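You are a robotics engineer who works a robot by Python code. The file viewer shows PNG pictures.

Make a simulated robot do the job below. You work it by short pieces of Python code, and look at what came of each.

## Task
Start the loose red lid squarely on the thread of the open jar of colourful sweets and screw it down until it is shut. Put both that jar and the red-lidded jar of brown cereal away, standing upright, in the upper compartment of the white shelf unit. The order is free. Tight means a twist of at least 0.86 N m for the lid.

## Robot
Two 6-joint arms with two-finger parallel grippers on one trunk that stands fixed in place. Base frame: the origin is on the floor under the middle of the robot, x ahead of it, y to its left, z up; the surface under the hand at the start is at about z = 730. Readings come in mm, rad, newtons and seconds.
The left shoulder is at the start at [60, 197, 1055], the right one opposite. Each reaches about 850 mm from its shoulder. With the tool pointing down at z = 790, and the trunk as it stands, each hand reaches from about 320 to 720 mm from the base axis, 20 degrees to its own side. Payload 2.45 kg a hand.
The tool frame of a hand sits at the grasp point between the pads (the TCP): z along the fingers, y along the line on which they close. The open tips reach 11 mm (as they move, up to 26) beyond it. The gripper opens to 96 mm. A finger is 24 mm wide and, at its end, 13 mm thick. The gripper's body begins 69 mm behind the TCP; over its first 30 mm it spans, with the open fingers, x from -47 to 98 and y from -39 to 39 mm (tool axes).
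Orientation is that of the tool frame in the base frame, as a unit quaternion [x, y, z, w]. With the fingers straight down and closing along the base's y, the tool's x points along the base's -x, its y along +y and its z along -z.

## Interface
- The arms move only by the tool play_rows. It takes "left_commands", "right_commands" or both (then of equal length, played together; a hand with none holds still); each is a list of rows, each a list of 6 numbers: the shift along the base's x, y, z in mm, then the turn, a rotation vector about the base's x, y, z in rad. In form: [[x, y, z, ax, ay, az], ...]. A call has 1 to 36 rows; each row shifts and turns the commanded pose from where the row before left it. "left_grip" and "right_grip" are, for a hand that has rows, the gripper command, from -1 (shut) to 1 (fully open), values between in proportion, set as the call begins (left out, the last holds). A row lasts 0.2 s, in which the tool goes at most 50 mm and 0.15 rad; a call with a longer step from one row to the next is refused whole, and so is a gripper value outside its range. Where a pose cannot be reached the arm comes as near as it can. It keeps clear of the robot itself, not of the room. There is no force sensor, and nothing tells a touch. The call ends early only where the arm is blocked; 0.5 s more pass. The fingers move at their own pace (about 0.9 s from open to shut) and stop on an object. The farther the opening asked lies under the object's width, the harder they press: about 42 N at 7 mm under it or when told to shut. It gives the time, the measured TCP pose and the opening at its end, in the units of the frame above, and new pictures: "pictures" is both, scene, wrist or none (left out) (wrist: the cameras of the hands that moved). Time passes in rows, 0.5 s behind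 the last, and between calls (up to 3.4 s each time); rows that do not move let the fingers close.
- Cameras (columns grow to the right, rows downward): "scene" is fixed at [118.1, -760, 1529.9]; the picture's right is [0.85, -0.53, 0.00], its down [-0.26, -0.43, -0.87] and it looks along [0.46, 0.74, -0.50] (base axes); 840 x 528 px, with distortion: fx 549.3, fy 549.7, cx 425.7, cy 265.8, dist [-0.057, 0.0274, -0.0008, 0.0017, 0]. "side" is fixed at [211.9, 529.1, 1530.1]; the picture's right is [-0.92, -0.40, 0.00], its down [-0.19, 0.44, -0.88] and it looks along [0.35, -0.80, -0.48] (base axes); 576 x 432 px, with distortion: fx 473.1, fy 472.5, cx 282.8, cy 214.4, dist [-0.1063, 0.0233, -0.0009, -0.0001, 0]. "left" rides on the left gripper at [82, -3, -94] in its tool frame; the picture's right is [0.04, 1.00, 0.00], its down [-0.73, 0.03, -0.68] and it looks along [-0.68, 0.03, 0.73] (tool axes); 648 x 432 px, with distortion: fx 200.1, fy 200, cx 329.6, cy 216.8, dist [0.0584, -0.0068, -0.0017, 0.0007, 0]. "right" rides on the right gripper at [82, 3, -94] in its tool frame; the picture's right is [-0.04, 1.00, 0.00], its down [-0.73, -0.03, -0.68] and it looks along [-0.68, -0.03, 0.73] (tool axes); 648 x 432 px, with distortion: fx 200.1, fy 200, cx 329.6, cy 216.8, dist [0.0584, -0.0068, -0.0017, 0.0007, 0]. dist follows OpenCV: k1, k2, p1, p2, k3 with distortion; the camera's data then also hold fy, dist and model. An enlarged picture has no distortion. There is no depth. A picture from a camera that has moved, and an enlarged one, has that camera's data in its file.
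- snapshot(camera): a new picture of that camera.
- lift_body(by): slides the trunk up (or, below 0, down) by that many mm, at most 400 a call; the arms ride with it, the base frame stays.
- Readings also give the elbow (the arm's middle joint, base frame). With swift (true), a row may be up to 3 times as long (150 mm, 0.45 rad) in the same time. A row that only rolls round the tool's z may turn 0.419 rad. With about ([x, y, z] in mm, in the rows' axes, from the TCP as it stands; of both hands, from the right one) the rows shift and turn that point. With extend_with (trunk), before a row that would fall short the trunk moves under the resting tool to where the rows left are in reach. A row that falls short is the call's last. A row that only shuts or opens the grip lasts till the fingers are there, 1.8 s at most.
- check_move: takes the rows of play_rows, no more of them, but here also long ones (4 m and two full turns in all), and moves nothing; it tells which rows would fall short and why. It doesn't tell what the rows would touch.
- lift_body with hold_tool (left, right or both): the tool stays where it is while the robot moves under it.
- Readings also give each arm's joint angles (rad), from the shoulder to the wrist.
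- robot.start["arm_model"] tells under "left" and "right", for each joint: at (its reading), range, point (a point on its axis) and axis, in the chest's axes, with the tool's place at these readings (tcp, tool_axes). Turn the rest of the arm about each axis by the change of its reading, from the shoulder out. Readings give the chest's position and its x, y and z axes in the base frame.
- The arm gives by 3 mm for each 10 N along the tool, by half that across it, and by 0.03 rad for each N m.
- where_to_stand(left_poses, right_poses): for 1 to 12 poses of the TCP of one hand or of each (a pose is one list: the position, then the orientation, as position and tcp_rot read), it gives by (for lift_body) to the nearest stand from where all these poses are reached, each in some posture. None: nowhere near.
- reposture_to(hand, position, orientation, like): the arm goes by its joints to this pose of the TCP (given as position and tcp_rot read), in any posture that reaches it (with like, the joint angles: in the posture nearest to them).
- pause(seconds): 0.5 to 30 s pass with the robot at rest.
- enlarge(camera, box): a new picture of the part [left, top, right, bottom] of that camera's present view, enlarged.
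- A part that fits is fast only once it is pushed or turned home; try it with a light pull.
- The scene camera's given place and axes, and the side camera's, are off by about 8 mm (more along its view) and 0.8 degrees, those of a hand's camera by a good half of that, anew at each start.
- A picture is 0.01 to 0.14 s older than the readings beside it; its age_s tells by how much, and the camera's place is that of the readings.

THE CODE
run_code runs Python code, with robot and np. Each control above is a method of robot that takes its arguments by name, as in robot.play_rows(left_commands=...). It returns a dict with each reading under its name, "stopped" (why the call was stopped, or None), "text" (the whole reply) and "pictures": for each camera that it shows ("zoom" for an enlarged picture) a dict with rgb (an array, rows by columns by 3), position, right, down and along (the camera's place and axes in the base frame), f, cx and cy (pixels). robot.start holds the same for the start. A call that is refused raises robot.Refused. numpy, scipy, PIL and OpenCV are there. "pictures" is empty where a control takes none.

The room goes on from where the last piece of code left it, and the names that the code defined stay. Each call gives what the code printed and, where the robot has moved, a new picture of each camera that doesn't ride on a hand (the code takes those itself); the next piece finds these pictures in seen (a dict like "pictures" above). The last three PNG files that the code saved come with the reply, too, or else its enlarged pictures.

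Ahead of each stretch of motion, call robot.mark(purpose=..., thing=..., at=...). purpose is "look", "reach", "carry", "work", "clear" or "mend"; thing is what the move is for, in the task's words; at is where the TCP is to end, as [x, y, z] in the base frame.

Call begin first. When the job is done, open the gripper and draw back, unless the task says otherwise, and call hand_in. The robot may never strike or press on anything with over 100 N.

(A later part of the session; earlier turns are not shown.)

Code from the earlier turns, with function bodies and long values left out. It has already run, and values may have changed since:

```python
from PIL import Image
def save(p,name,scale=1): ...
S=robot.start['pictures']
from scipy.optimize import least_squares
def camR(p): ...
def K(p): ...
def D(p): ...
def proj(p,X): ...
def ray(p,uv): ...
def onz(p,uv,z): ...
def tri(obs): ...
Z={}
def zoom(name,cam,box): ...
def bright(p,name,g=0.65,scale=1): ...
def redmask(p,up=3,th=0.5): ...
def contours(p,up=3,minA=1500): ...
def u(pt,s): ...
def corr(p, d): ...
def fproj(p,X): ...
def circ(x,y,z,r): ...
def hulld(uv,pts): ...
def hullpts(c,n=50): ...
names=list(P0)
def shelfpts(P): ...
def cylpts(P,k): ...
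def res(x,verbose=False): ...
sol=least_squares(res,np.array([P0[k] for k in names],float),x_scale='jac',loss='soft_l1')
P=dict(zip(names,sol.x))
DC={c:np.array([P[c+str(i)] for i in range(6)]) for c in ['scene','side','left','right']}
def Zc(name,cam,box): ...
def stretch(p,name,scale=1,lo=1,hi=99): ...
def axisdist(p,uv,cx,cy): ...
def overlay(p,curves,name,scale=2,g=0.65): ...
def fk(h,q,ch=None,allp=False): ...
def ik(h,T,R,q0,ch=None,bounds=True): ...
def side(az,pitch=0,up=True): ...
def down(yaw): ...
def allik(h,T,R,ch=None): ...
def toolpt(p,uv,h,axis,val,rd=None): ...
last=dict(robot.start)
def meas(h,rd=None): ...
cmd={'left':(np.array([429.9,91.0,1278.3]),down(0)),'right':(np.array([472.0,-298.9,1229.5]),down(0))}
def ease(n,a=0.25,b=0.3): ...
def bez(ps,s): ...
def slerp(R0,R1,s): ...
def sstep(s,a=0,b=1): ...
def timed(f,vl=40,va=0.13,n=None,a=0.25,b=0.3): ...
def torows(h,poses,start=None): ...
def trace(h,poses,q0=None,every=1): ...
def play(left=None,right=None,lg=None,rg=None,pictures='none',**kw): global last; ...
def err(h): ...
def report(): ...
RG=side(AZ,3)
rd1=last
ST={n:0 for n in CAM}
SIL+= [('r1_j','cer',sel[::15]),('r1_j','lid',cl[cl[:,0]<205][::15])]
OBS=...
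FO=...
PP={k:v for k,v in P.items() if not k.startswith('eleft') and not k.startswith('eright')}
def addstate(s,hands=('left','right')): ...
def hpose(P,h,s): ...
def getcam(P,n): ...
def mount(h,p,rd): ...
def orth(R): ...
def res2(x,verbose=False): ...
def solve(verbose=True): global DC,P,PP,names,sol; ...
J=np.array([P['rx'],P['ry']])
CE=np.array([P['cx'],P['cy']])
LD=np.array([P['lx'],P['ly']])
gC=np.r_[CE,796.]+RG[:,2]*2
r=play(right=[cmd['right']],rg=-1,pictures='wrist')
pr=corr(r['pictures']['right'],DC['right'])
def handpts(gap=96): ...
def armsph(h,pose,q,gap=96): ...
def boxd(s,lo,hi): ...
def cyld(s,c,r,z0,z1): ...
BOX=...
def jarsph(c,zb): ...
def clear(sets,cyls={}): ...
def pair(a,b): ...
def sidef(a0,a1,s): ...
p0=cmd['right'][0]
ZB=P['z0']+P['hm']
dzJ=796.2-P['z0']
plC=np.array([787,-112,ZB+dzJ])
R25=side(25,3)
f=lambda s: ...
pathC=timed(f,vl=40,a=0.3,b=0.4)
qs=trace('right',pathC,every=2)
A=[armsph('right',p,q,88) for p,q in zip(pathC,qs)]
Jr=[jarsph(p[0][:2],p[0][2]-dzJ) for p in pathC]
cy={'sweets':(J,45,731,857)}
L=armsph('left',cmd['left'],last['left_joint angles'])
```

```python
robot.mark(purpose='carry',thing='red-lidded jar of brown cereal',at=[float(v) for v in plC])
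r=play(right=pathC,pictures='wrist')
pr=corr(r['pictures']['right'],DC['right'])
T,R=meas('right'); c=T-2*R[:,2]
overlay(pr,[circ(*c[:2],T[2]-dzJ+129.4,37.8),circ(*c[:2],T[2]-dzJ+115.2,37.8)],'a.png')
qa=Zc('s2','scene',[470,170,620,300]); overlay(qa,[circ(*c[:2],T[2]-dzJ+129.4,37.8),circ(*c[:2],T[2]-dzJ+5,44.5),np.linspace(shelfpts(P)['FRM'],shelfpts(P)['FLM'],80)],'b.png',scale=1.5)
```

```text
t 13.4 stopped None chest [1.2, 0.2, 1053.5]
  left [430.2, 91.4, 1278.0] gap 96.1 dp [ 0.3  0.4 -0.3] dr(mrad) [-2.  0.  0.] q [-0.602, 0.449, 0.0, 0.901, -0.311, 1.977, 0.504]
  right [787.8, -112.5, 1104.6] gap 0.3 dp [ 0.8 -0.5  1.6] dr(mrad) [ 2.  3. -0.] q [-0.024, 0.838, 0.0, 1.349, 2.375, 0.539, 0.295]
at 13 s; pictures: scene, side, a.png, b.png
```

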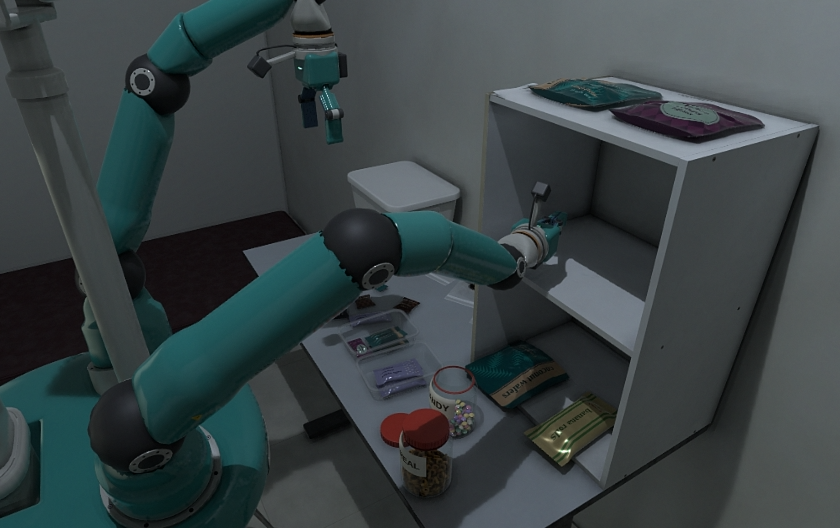

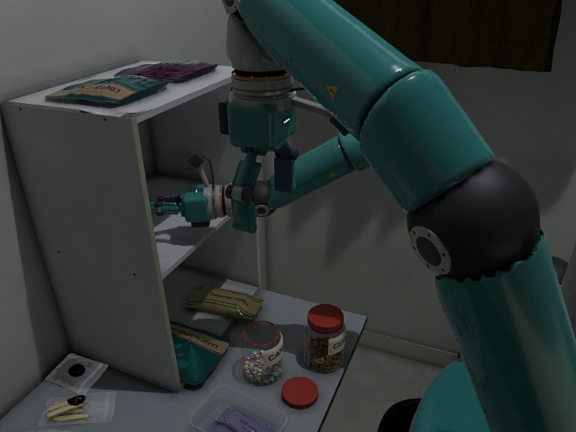

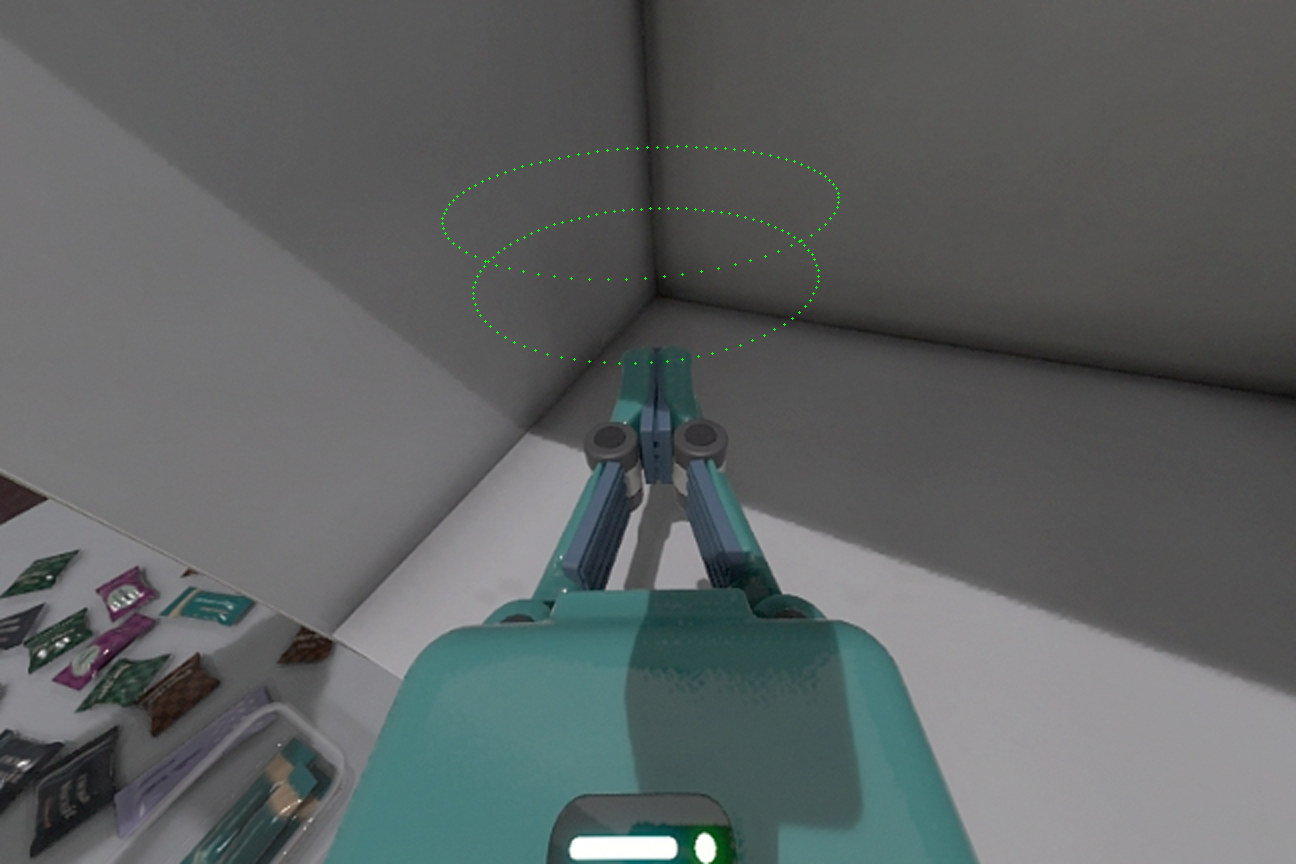

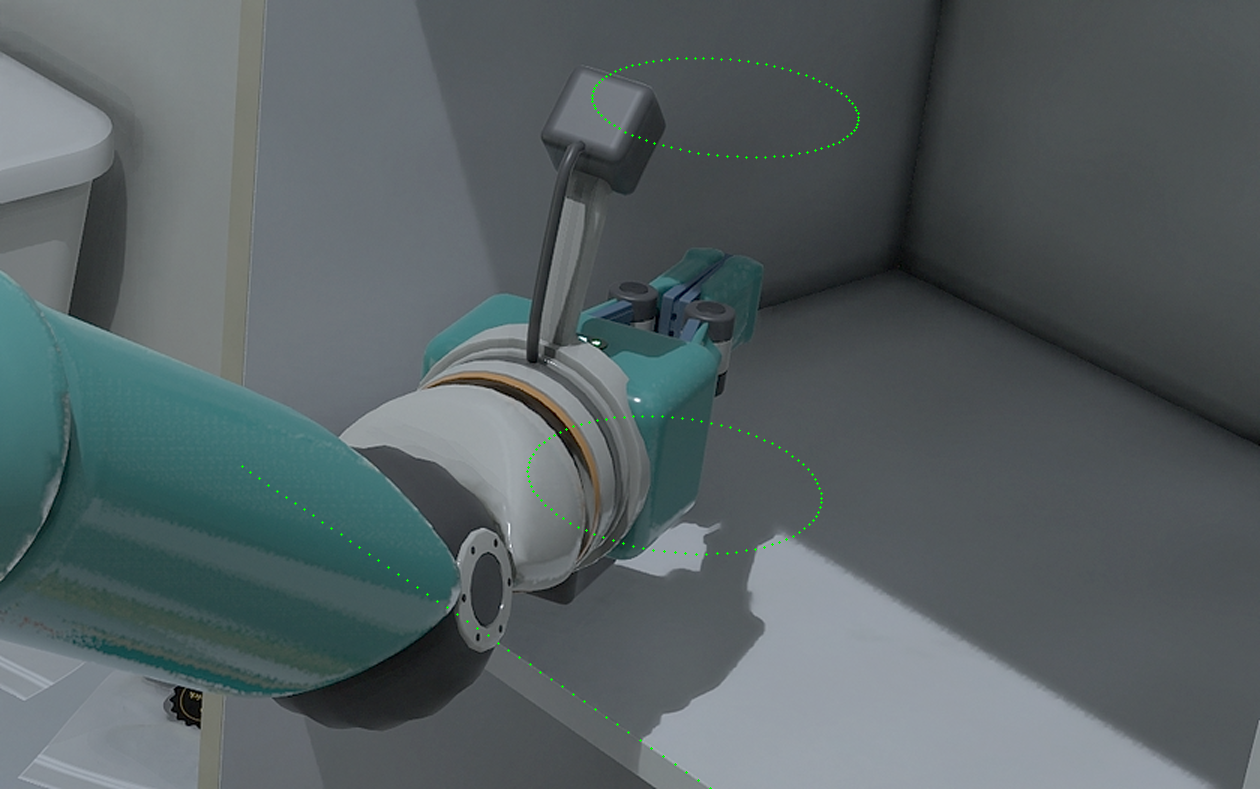

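```python
qa=Zc('s3','scene',[390,400,465,505]); qb=Zc('d3','side',[230,290,360,420]); qc=Zc('s3w','scene',[360,350,520,510])
cur=[circ(*CE,P['cz'],37.8),circ(*CE,P['cz']-14,37.8),circ(*LD,P['z0']+14,37.5),circ(*J,P['rz'],37.6)]
stretch(qa,'a.png',2); overlay(qb,cur,'b.png'); overlay(qc,cur,'c.png')
```

```text
at 13 s; pictures: a.png, b.png, c.png
```

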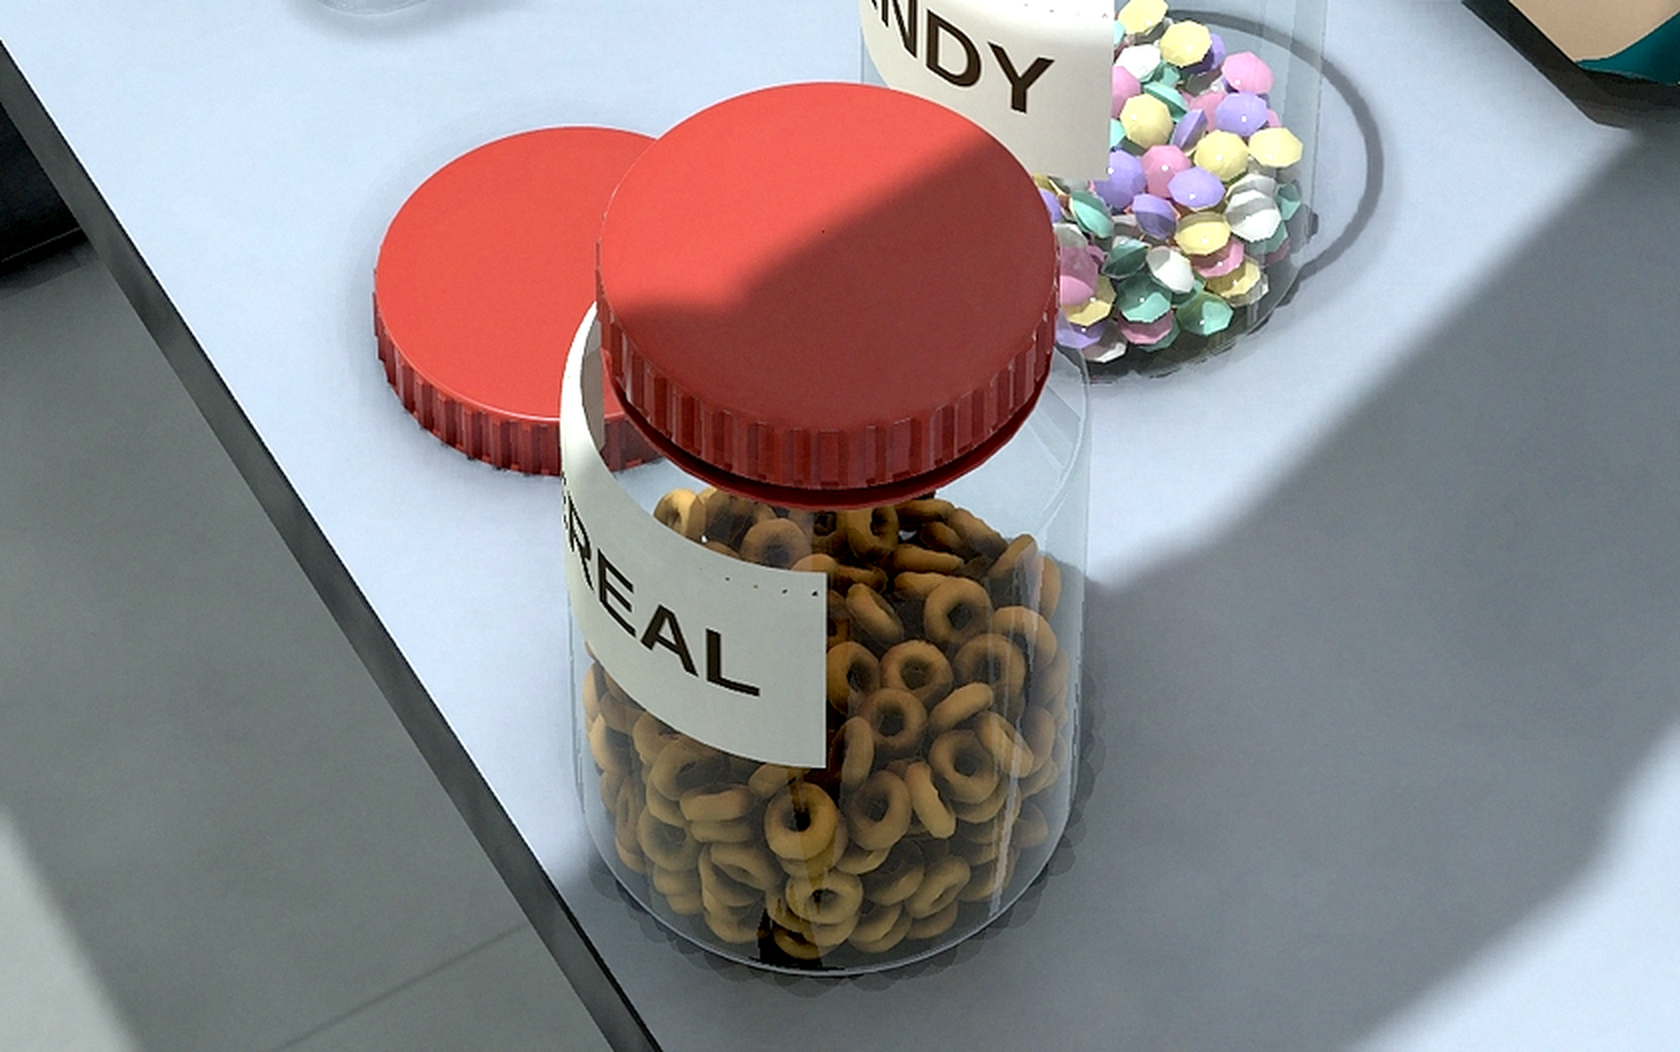

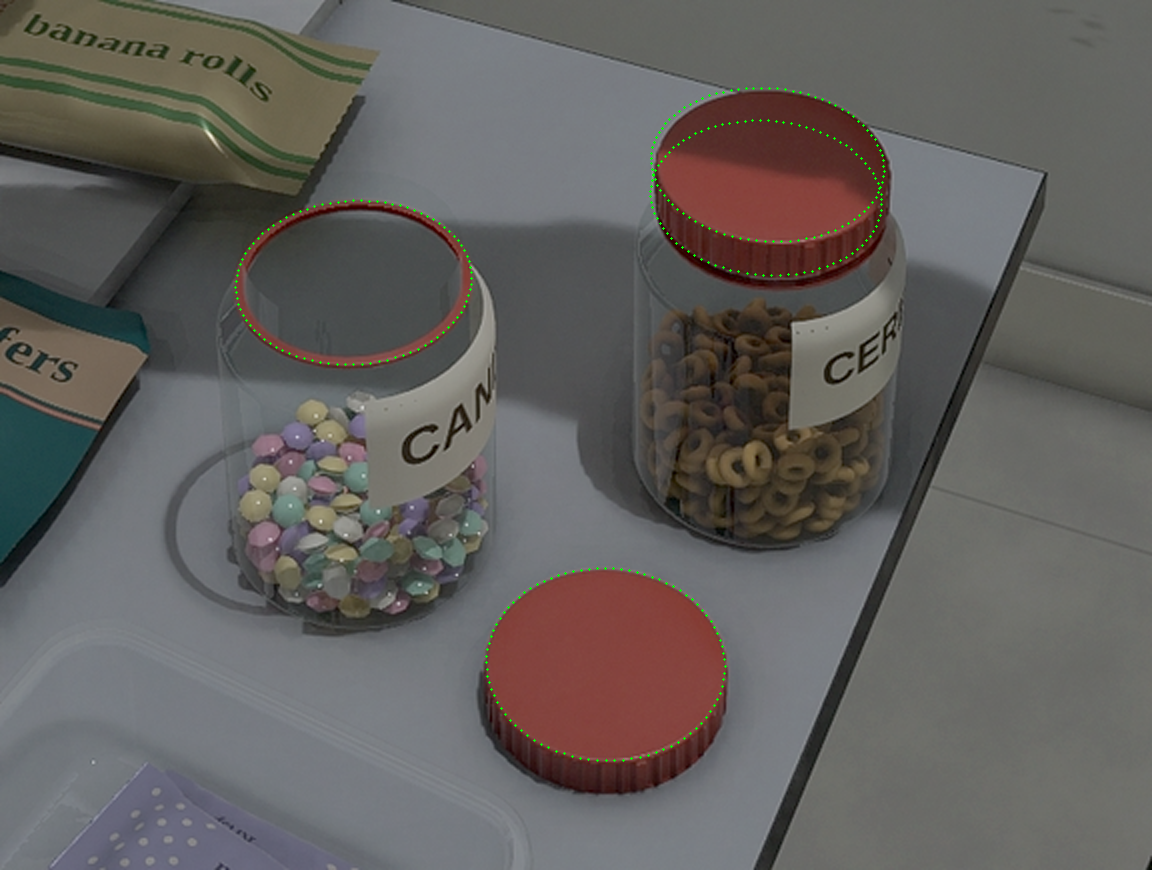

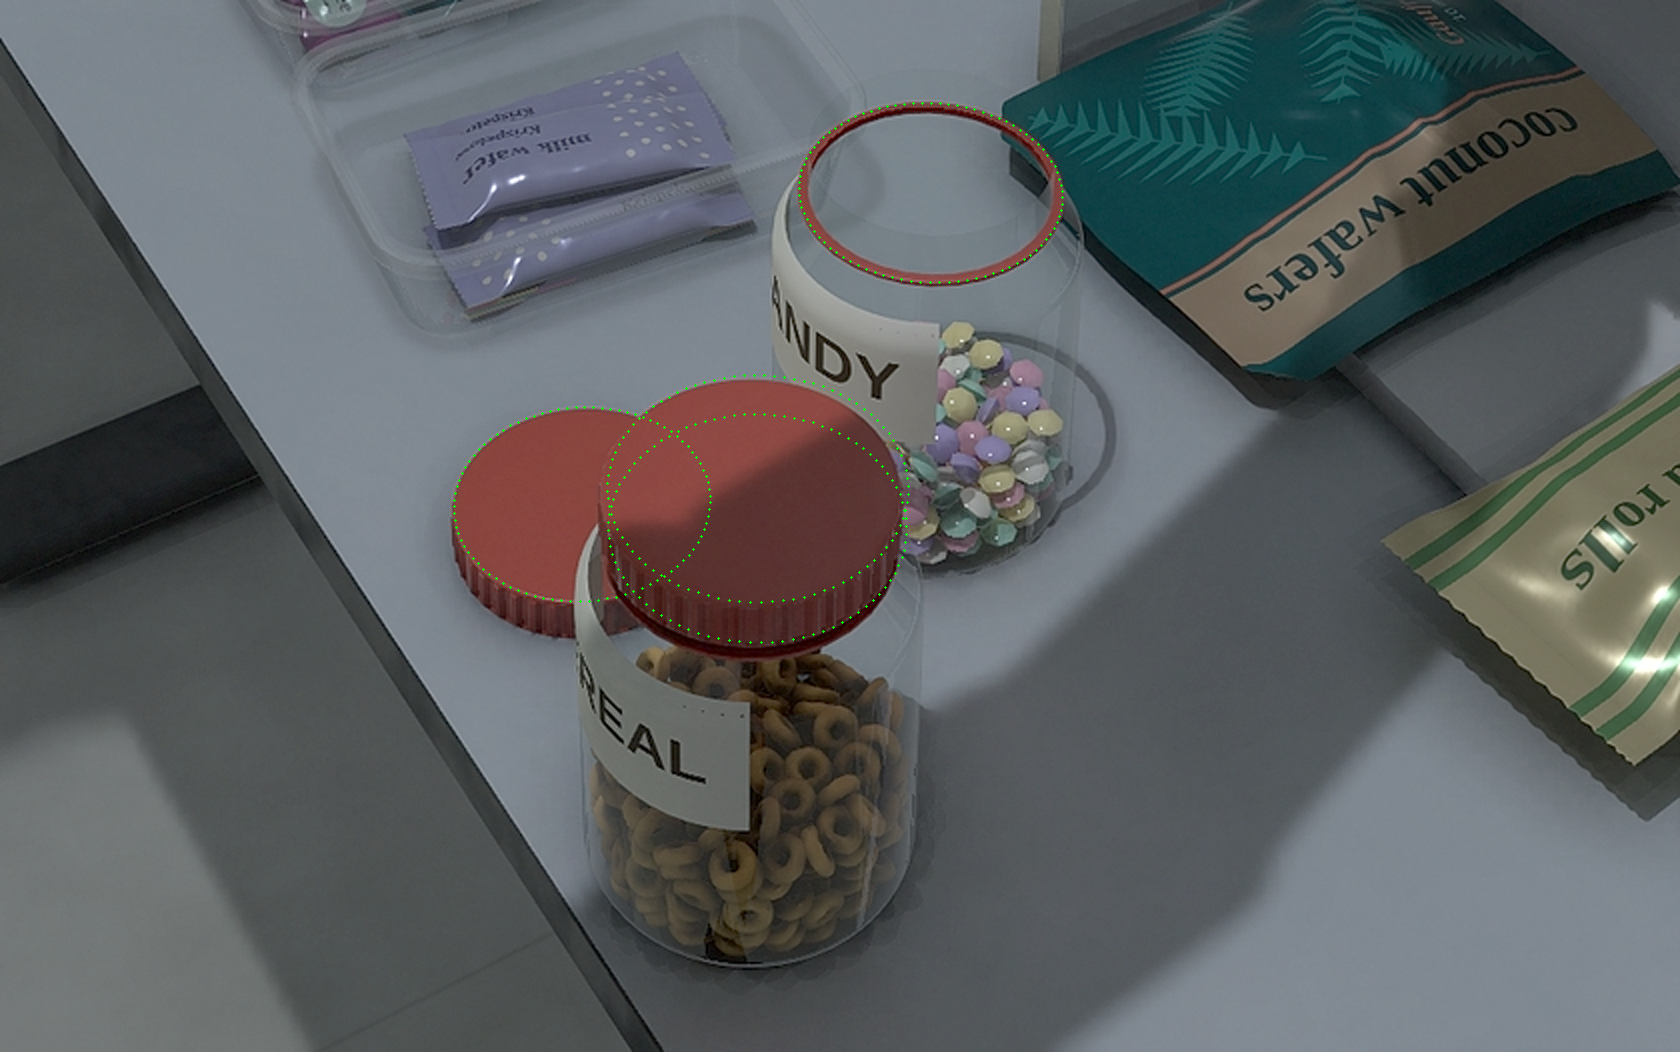

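```python
def fitcyl(views,x0,shape):
    def f(x): return np.concatenate([hulld(fproj(p,shape(x)),cp) for p,cp in views])
    s=least_squares(f,x0,loss='soft_l1',diff_step=None); return s.x,np.std(s.fun)
def lidshape(x,y,zt,r=38.0): return np.vstack([circ(x,y,zt-14.2,r),circ(x,y,zt-1,r),circ(x,y,zt,r-1)])
c1=max(contours(qa),key=len); c1=c1[(c1[:,0]>345)&(c1[:,1]<150)][::10]
c2=[c for c in contours(qb) if c[:,0].mean()>330 and c[:,1].mean()<150][0]; c2=c2[c2[:,1]<108][::10]
x,s=fitcyl([(qa,c1),(qb,c2)],[*CE,P['cz']],lambda x:lidshape(*x)); print(x,s)
CE2=x[:2]
gC=np.r_[CE2,796.]+RG[:,2]*6; preC=gC-RG[:,2]*80
p0=cmd['right'][0]
f=lambda s:(bez([p0,p0+[-130,-60,10],[520,-240,1150],[400,-270,1050],preC+[-25,-25,90],preC],s),sidef(25,45,sstep(s,0.15,0.8)))
pathB=timed(f,vl=46,a=0.25,b=0.3); qs=trace('right',pathB,every=3)
A=[armsph('right',p,q,96) for p,q in zip(pathB,qs)]
print('arm',clear(A,{'sweets':(J,45,731,857),'cereal':(CE2,45,731,861)}))
print(robot.check_move(right_commands=torows('right',pathB))['text'])
```

```text
[ 448.92 -213.59  860.14] 0.48460476214383696
0 [ 780. -115. 1104.] [-0.02  0.82  1.39  2.39  0.56  0.27] dq 0.04 err 0.0 elb [ 330. -262. 1247.] wr [ 579. -209. 1115.]
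3 [ 690. -157. 1112.] [0.06 0.56 1.83 2.43 0.73 0.15] dq 0.17 err 0.0 elb [ 268. -300. 1300.] wr [ 489. -251. 1123.]
6 [ 568. -210. 1102.] [0.29 0.31 2.22 2.17 0.94 0.2 ] dq 0.13 err 0.0 elb [ 190. -339. 1332.] wr [ 375. -318. 1113.]
9 [ 467. -251. 1044.] [0.66 0.32 2.38 1.72 1.21 0.17] dq 0.15 err 0.0 elb [ 170. -381. 1315.] wr [ 292. -387. 1055.]
12 [ 402. -273.  935.] [ 0.94  0.62  2.32  1.41  1.3  -0.06] dq 0.13 err 0.0 elb [ 192. -454. 1228.] wr [ 245. -429.  947.]
15 [ 392. -271.  825.] [ 1.03  0.98  2.14  1.36  1.28 -0.23] dq 0.1 err 0.0 elb [ 213. -491. 1116.] wr [ 235. -428.  836.]
17 [ 397. -266.  800.] [ 1.02  1.06  2.08  1.38  1.28 -0.25] dq 0.02 err 0.0 elb [ 221. -491. 1090.] wr [ 240. -422.  811.]
arm {'table': 54, 'wallL': 44, 'board': 31, 'top': 89, 'cereal': 36}
every row is in reach
at 13 s; pictures: scene, side
```

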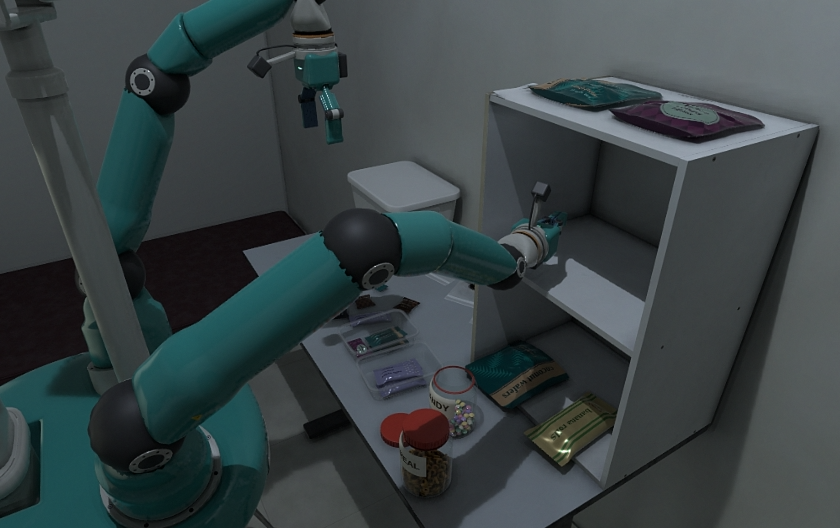

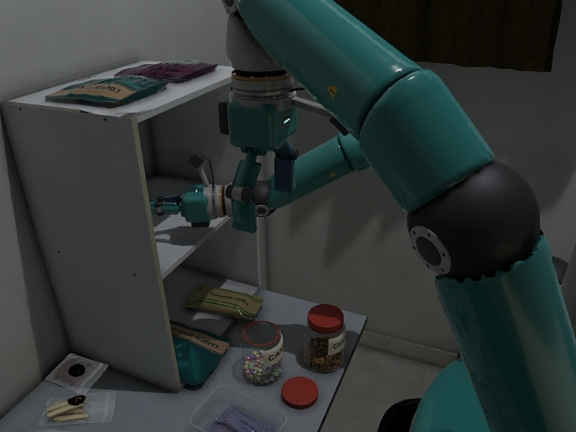

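```python
robot.mark(purpose='mend',thing='red-lidded jar of brown cereal',at=[float(v) for v in gC])
r=play(right=pathB,rg=1,pictures='wrist')
e=err('right')[0]; lat=float(e@RG[:,1]); print('lateral error',lat)
assert r['stopped'] is None and last['right_finger_gap']>95 and abs(lat)<1.8
p0=cmd['right'][0]
r=play(right=timed(lambda s:(p0+(gC-p0)*s,RG),n=6,a=0.4,b=0.5))
r=play(right=[cmd['right']]*3,rg=-1,pictures='wrist')
pr=corr(r['pictures']['right'],DC['right'])
overlay(pr,[circ(*CE2,P['cz'],37.8),circ(*CE2,P['cz']-14,37.8),circ(*CE2,826,44.5)],'a.png')
qb=Zc('d4','side',[290,280,400,385]); stretch(qb,'b.png',2)
```

```text
t 17.4 stopped None chest [0.8, 0.2, 1053.5]
  left [429.8, 91.4, 1278.2] gap 96.1 dp [-0.1  0.4 -0.1] dr(mrad) [-2.  0.  0.] q [-0.602, 0.449, 0.0, 0.901, -0.311, 1.979, 0.504]
  right [396.5, -266.4, 801.0] gap 95.6 dp [-0.2 -0.6  1.1] dr(mrad) [ 3. -4. -0.] q [1.025, 1.051, 0.0, 2.084, 1.372, 1.279, -0.25]
lateral error 0.27446311767585846
t 18.9 stopped None chest [0.9, 0.1, 1053.5]
  left [429.9, 91.4, 1278.1] gap 96.1 dp [ 0.   0.4 -0.2] dr(mrad) [-2.  0.  0.] q [-0.602, 0.449, 0.0, 0.901, -0.311, 1.979, 0.504]
  right [451.9, -209.2, 797.1] gap 95.6 dp [-1.3  0.2  1.4] dr(mrad) [2. 0. 0.] q [0.801, 1.119, 0.0, 2.072, 1.614, 1.279, -0.307]
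t 20.3 stopped None chest [0.7, 0.2, 1053.5]
  left [429.6, 91.4, 1278.2] gap 96.1 dp [-0.3  0.4 -0.1] dr(mrad) [-2.  0.  0.] q [-0.602, 0.449, 0.0, 0.901, -0.311, 1.979, 0.504]
  right [452.0, -209.0, 797.5] gap 86.1 dp [-1.2  0.4  1.8] dr(mrad) [ 3. -2.  0.] q [0.799, 1.119, 0.0, 2.072, 1.614, 1.279, -0.305]
at 20 s; pictures: scene, side, a.png, b.png
```

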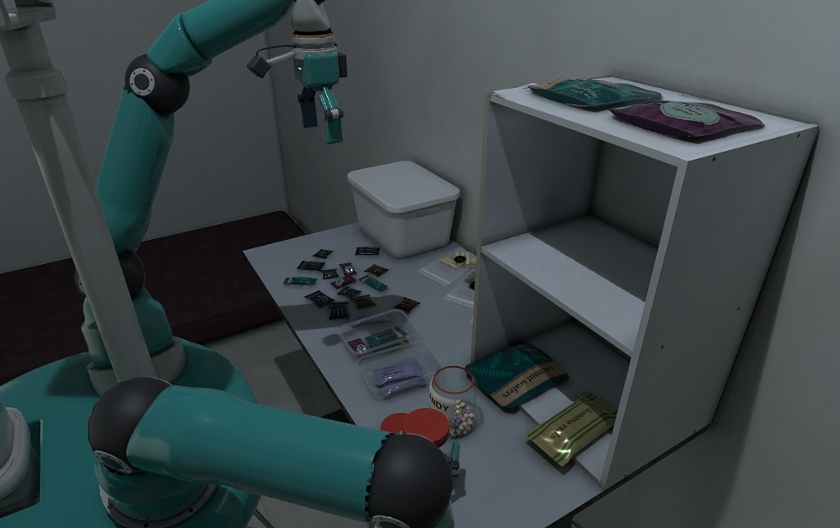

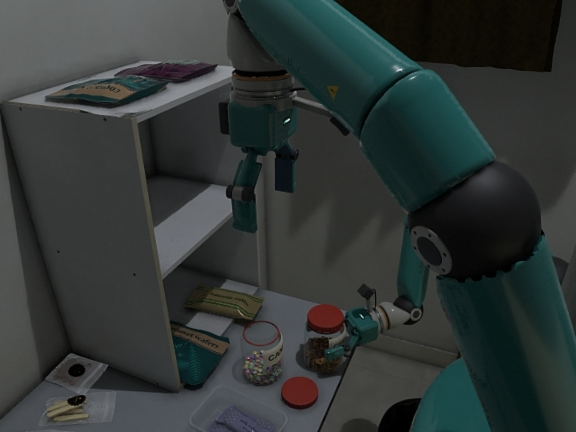

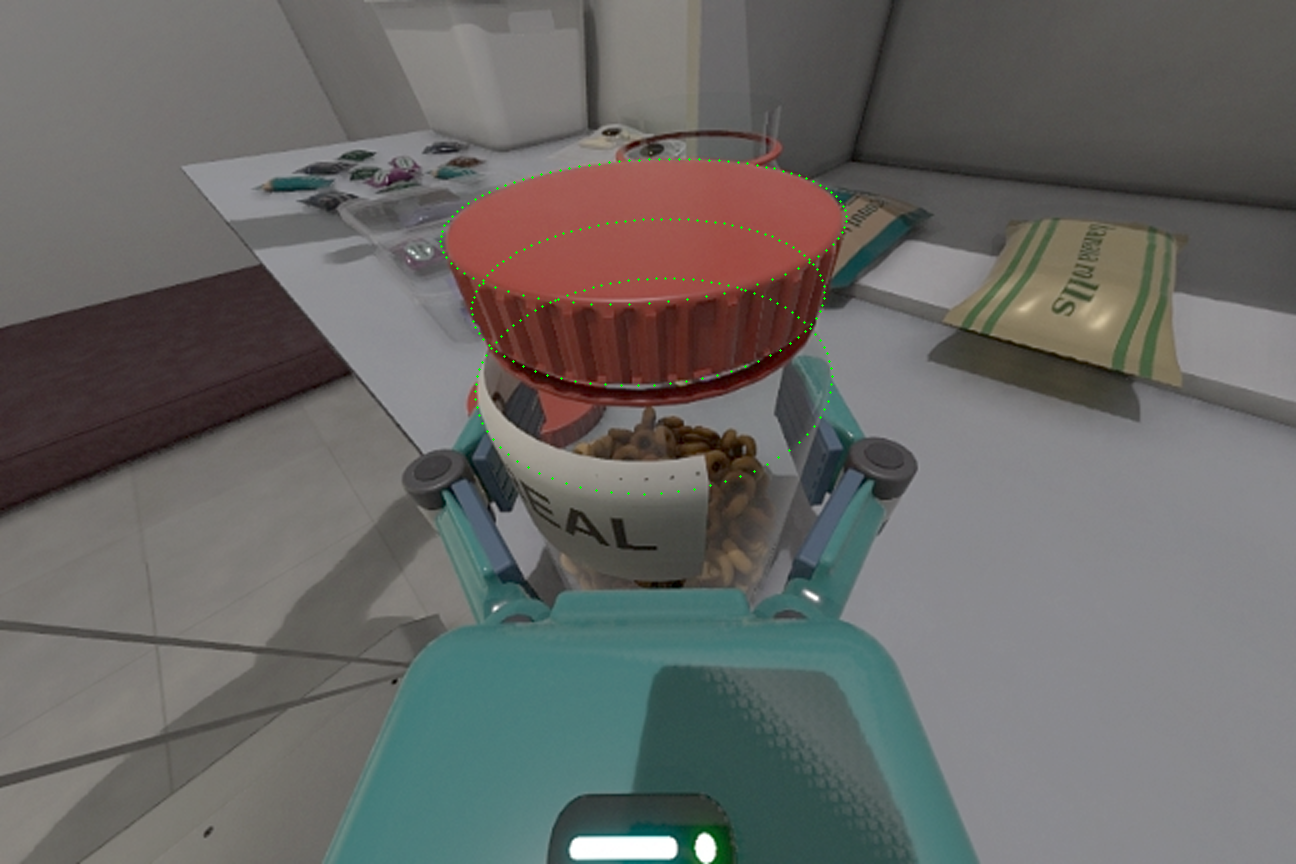

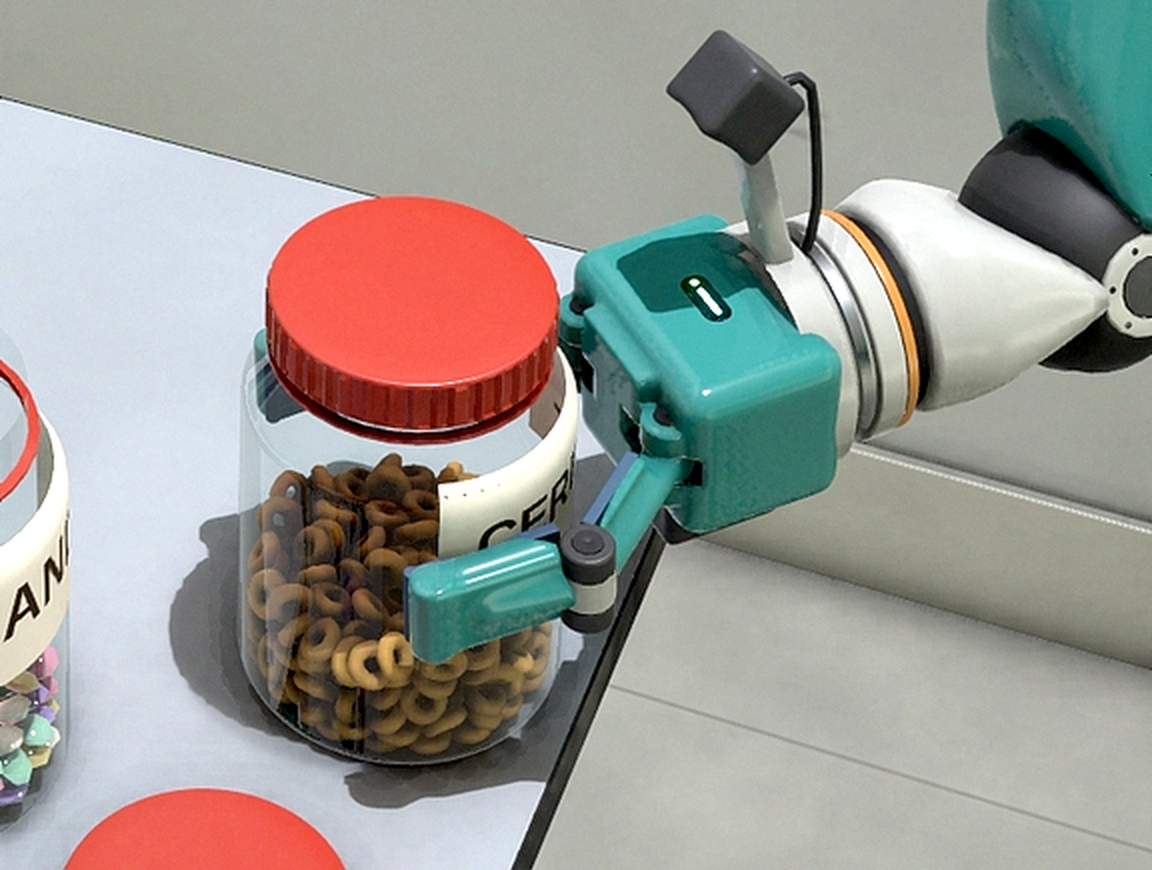

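```python
ref=r['pictures']['right']; dzJ=797.5-P['z0']
plC=np.array([790,-111,ZB+dzJ])
robot.mark(purpose='carry',thing='red-lidded jar of brown cereal',at=[float(v) for v in plC])
p0=cmd['right'][0]
r=play(right=timed(lambda s:(p0+np.array([0,0,15.])*s,RG),n=3,a=0.5,b=0.3),pictures='wrist')
a=np.hstack([ref['rgb'][40:320,180:480],r['pictures']['right']['rgb'][40:320,180:480]])
Image.fromarray(a).resize((a.shape[1]*2,a.shape[0]*2),Image.LANCZOS).save('a.png')
```

```text
t 21.2 stopped None chest [1.0, 0.2, 1053.5]
  left [430.0, 91.4, 1278.1] gap 96.1 dp [ 0.1  0.4 -0.2] dr(mrad) [-2.  0.  0.] q [-0.602, 0.449, 0.0, 0.901, -0.311, 1.979, 0.504]
  right [453.2, -209.6, 810.1] gap 86.1 dp [ 0.  -0.2 -0.6] dr(mrad) [2. 0. 0.] q [0.787, 1.077, 0.0, 2.105, 1.625, 1.278, -0.297]
at 21 s; pictures: scene, side, a.png
```

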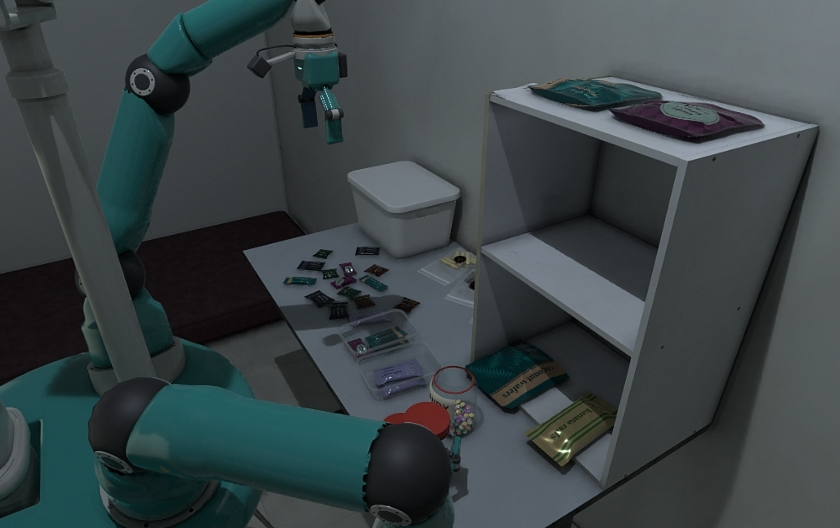

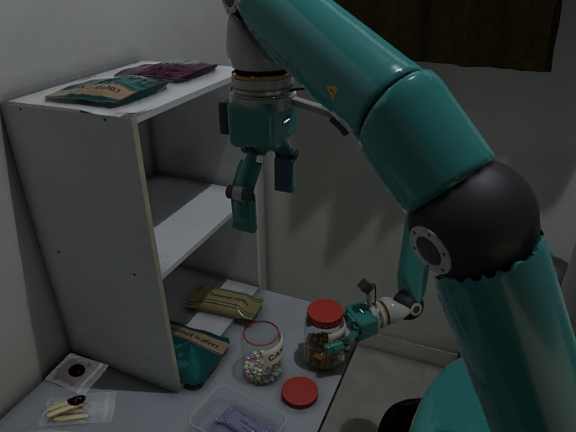

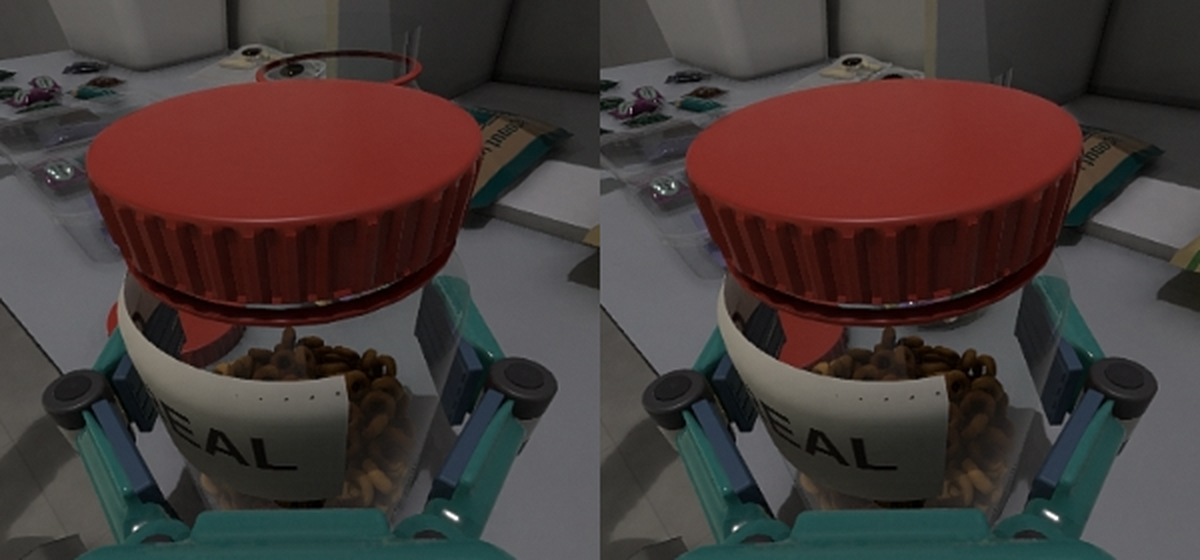

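```python
p0=cmd['right'][0]
f=lambda s:(bez([p0,p0+[0,0,180],[500,-225,1150],[590,-200,1128],plC+[-45,-21,22],plC+[0,0,8]],s),sidef(45,25,sstep(s,0.05,0.8)))
pathC=timed(f,vl=36,a=0.3,b=0.4); qs=trace('right',pathC,every=0)
A=[armsph('right',p,q,88) for p,q in zip(pathC,qs)]; Jr=[jarsph((p[0]-6*p[1][:,2])[:2],p[0][2]-dzJ) for p in pathC]
print(len(pathC),'arm',clear(A,cy),'jar',clear(Jr,cy))
r=play(right=pathC,pictures='wrist')
a=np.hstack([ref['rgb'][40:320,180:480],r['pictures']['right']['rgb'][40:320,180:480]])
Image.fromarray(a).resize((a.shape[1]*2,a.shape[0]*2),Image.LANCZOS).save('a.png')
T,R=meas('right'); c=T-6*R[:,2]
qa=Zc('s2','scene',[470,170,620,300]); overlay(qa,[circ(*c[:2],T[2]-dzJ+129.4,37.8),circ(*c[:2],T[2]-dzJ+5,44.5),np.linspace(shelfpts(P)['FRM'],shelfpts(P)['FLM'],80)],'b.png',scale=1.5)
```

```text
22 arm {'table': 40, 'wallL': 41, 'board': 31, 'top': 86, 'sweets': 76} jar {'table': 17, 'wallL': 56, 'board': 8, 'sweets': 46}
t 26.1 stopped None chest [1.2, 0.1, 1053.5]
  left [430.2, 91.4, 1278.0] gap 96.1 dp [ 0.3  0.4 -0.3] dr(mrad) [-2.  0.  0.] q [-0.602, 0.449, 0.0, 0.901, -0.311, 1.979, 0.504]
  right [790.5, -112.4, 1105.1] gap 86.1 dp [ 0.5 -1.4  1.8] dr(mrad) [ 2. -1.  5.] q [-0.024, 0.848, 0.0, 1.332, 2.361, 0.538, 0.309]
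at 26 s; pictures: scene, side, a.png, b.png
```

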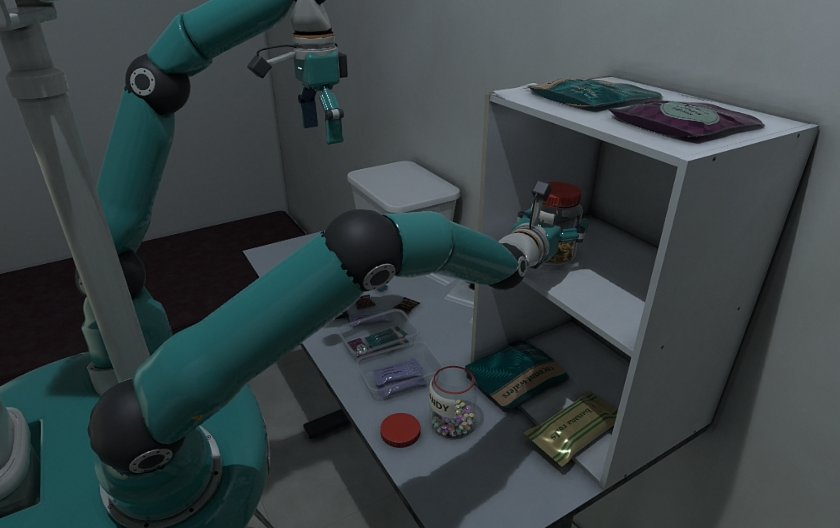

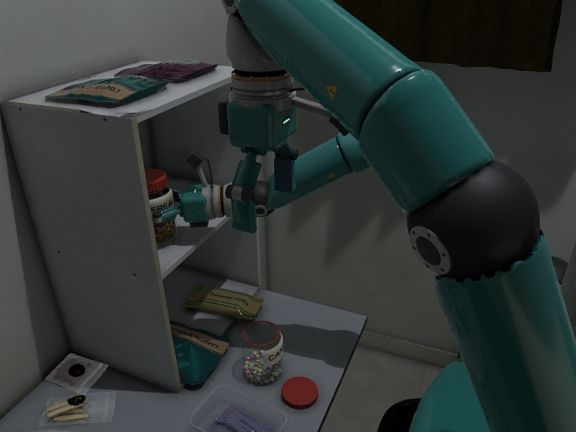

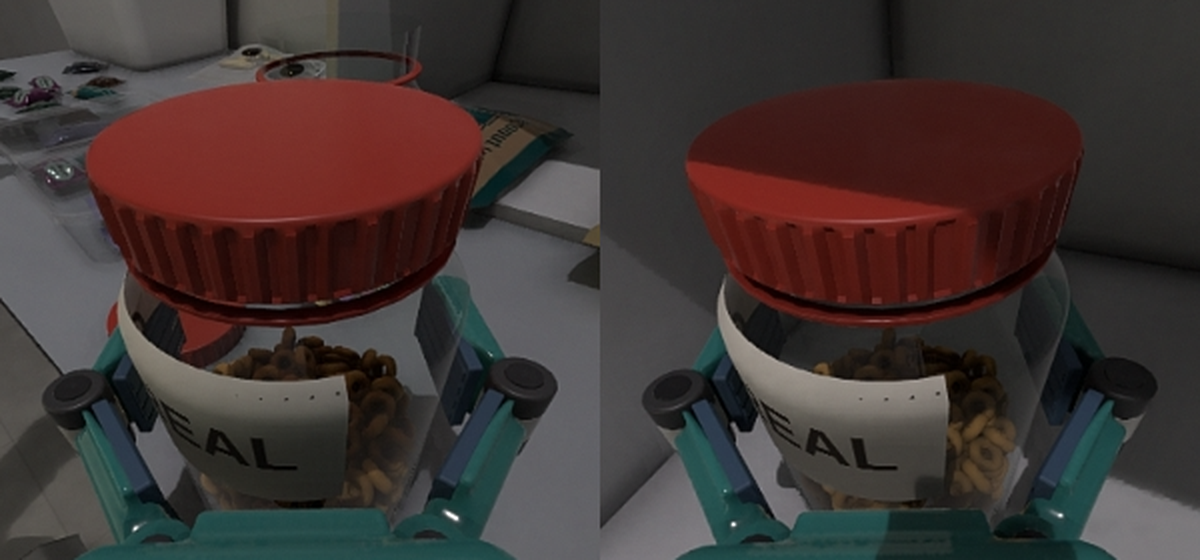

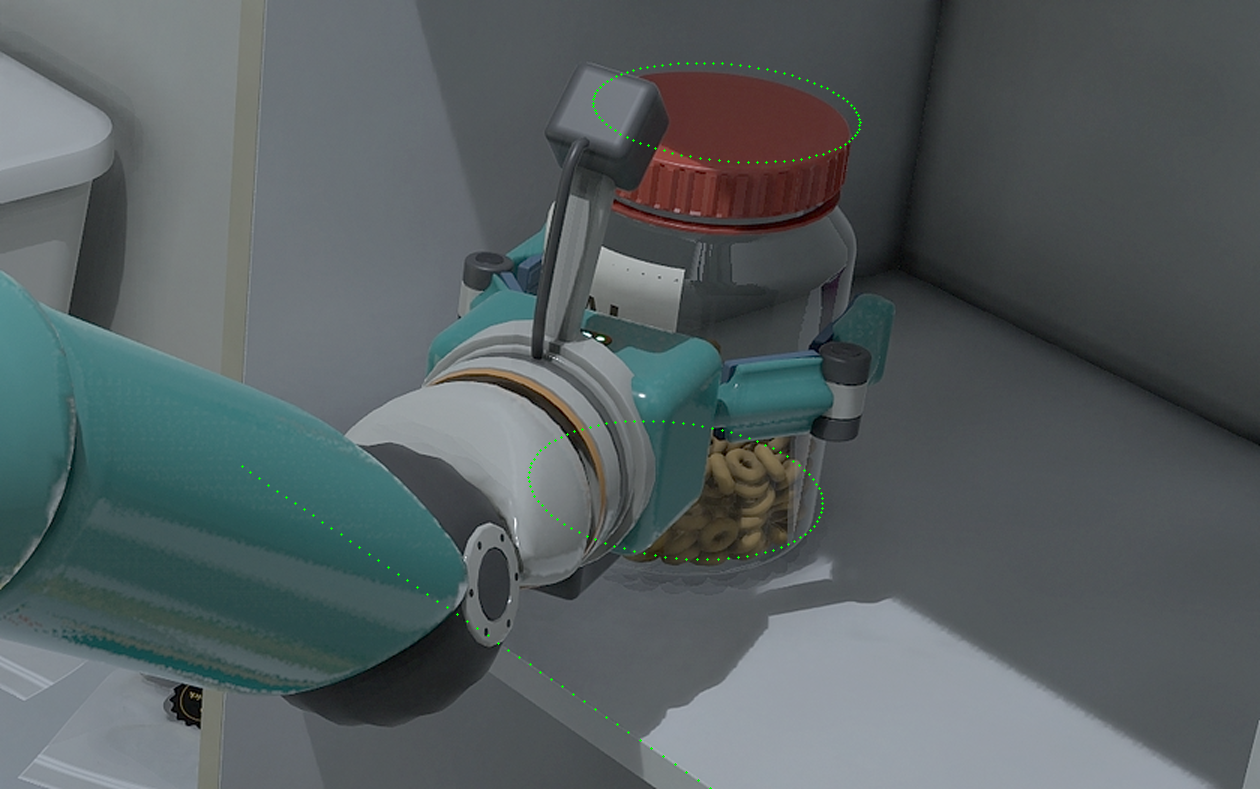

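```python
p0=cmd['right'][0]
r=play(right=timed(lambda s:(p0+np.array([0,0,-10.])*s,R25),n=3,a=0.3,b=0.6),pictures='wrist')
a=np.hstack([ref['rgb'][40:320,180:480],r['pictures']['right']['rgb'][40:320,180:480]])
Image.fromarray(a).resize((a.shape[1]*2,a.shape[0]*2),Image.LANCZOS).save('a.png')
qa=Zc('s2','scene',[520,215,600,280]); stretch(qa,'b.png',1.5)
qb=Zc('d2','side',[130,160,220,260]); stretch(qb,'c.png',2)
```

```text
t 26.8 stopped None chest [0.8, 0.4, 1053.6]
  left [429.5, 91.8, 1278.4] gap 96.1 dp [-0.4  0.8  0.1] dr(mrad) [-2.  0.  0.] q [-0.602, 0.449, 0.0, 0.902, -0.311, 1.977, 0.504]
  right [789.9, -110.8, 1097.7] gap 86.1 dp [-0.1  0.2  4.4] dr(mrad) [ 4. -5.  3.] q [-0.021, 0.859, 0.0, 1.337, 2.375, 0.555, 0.29]
at 27 s; pictures: scene, side, a.png, b.png, c.png
```

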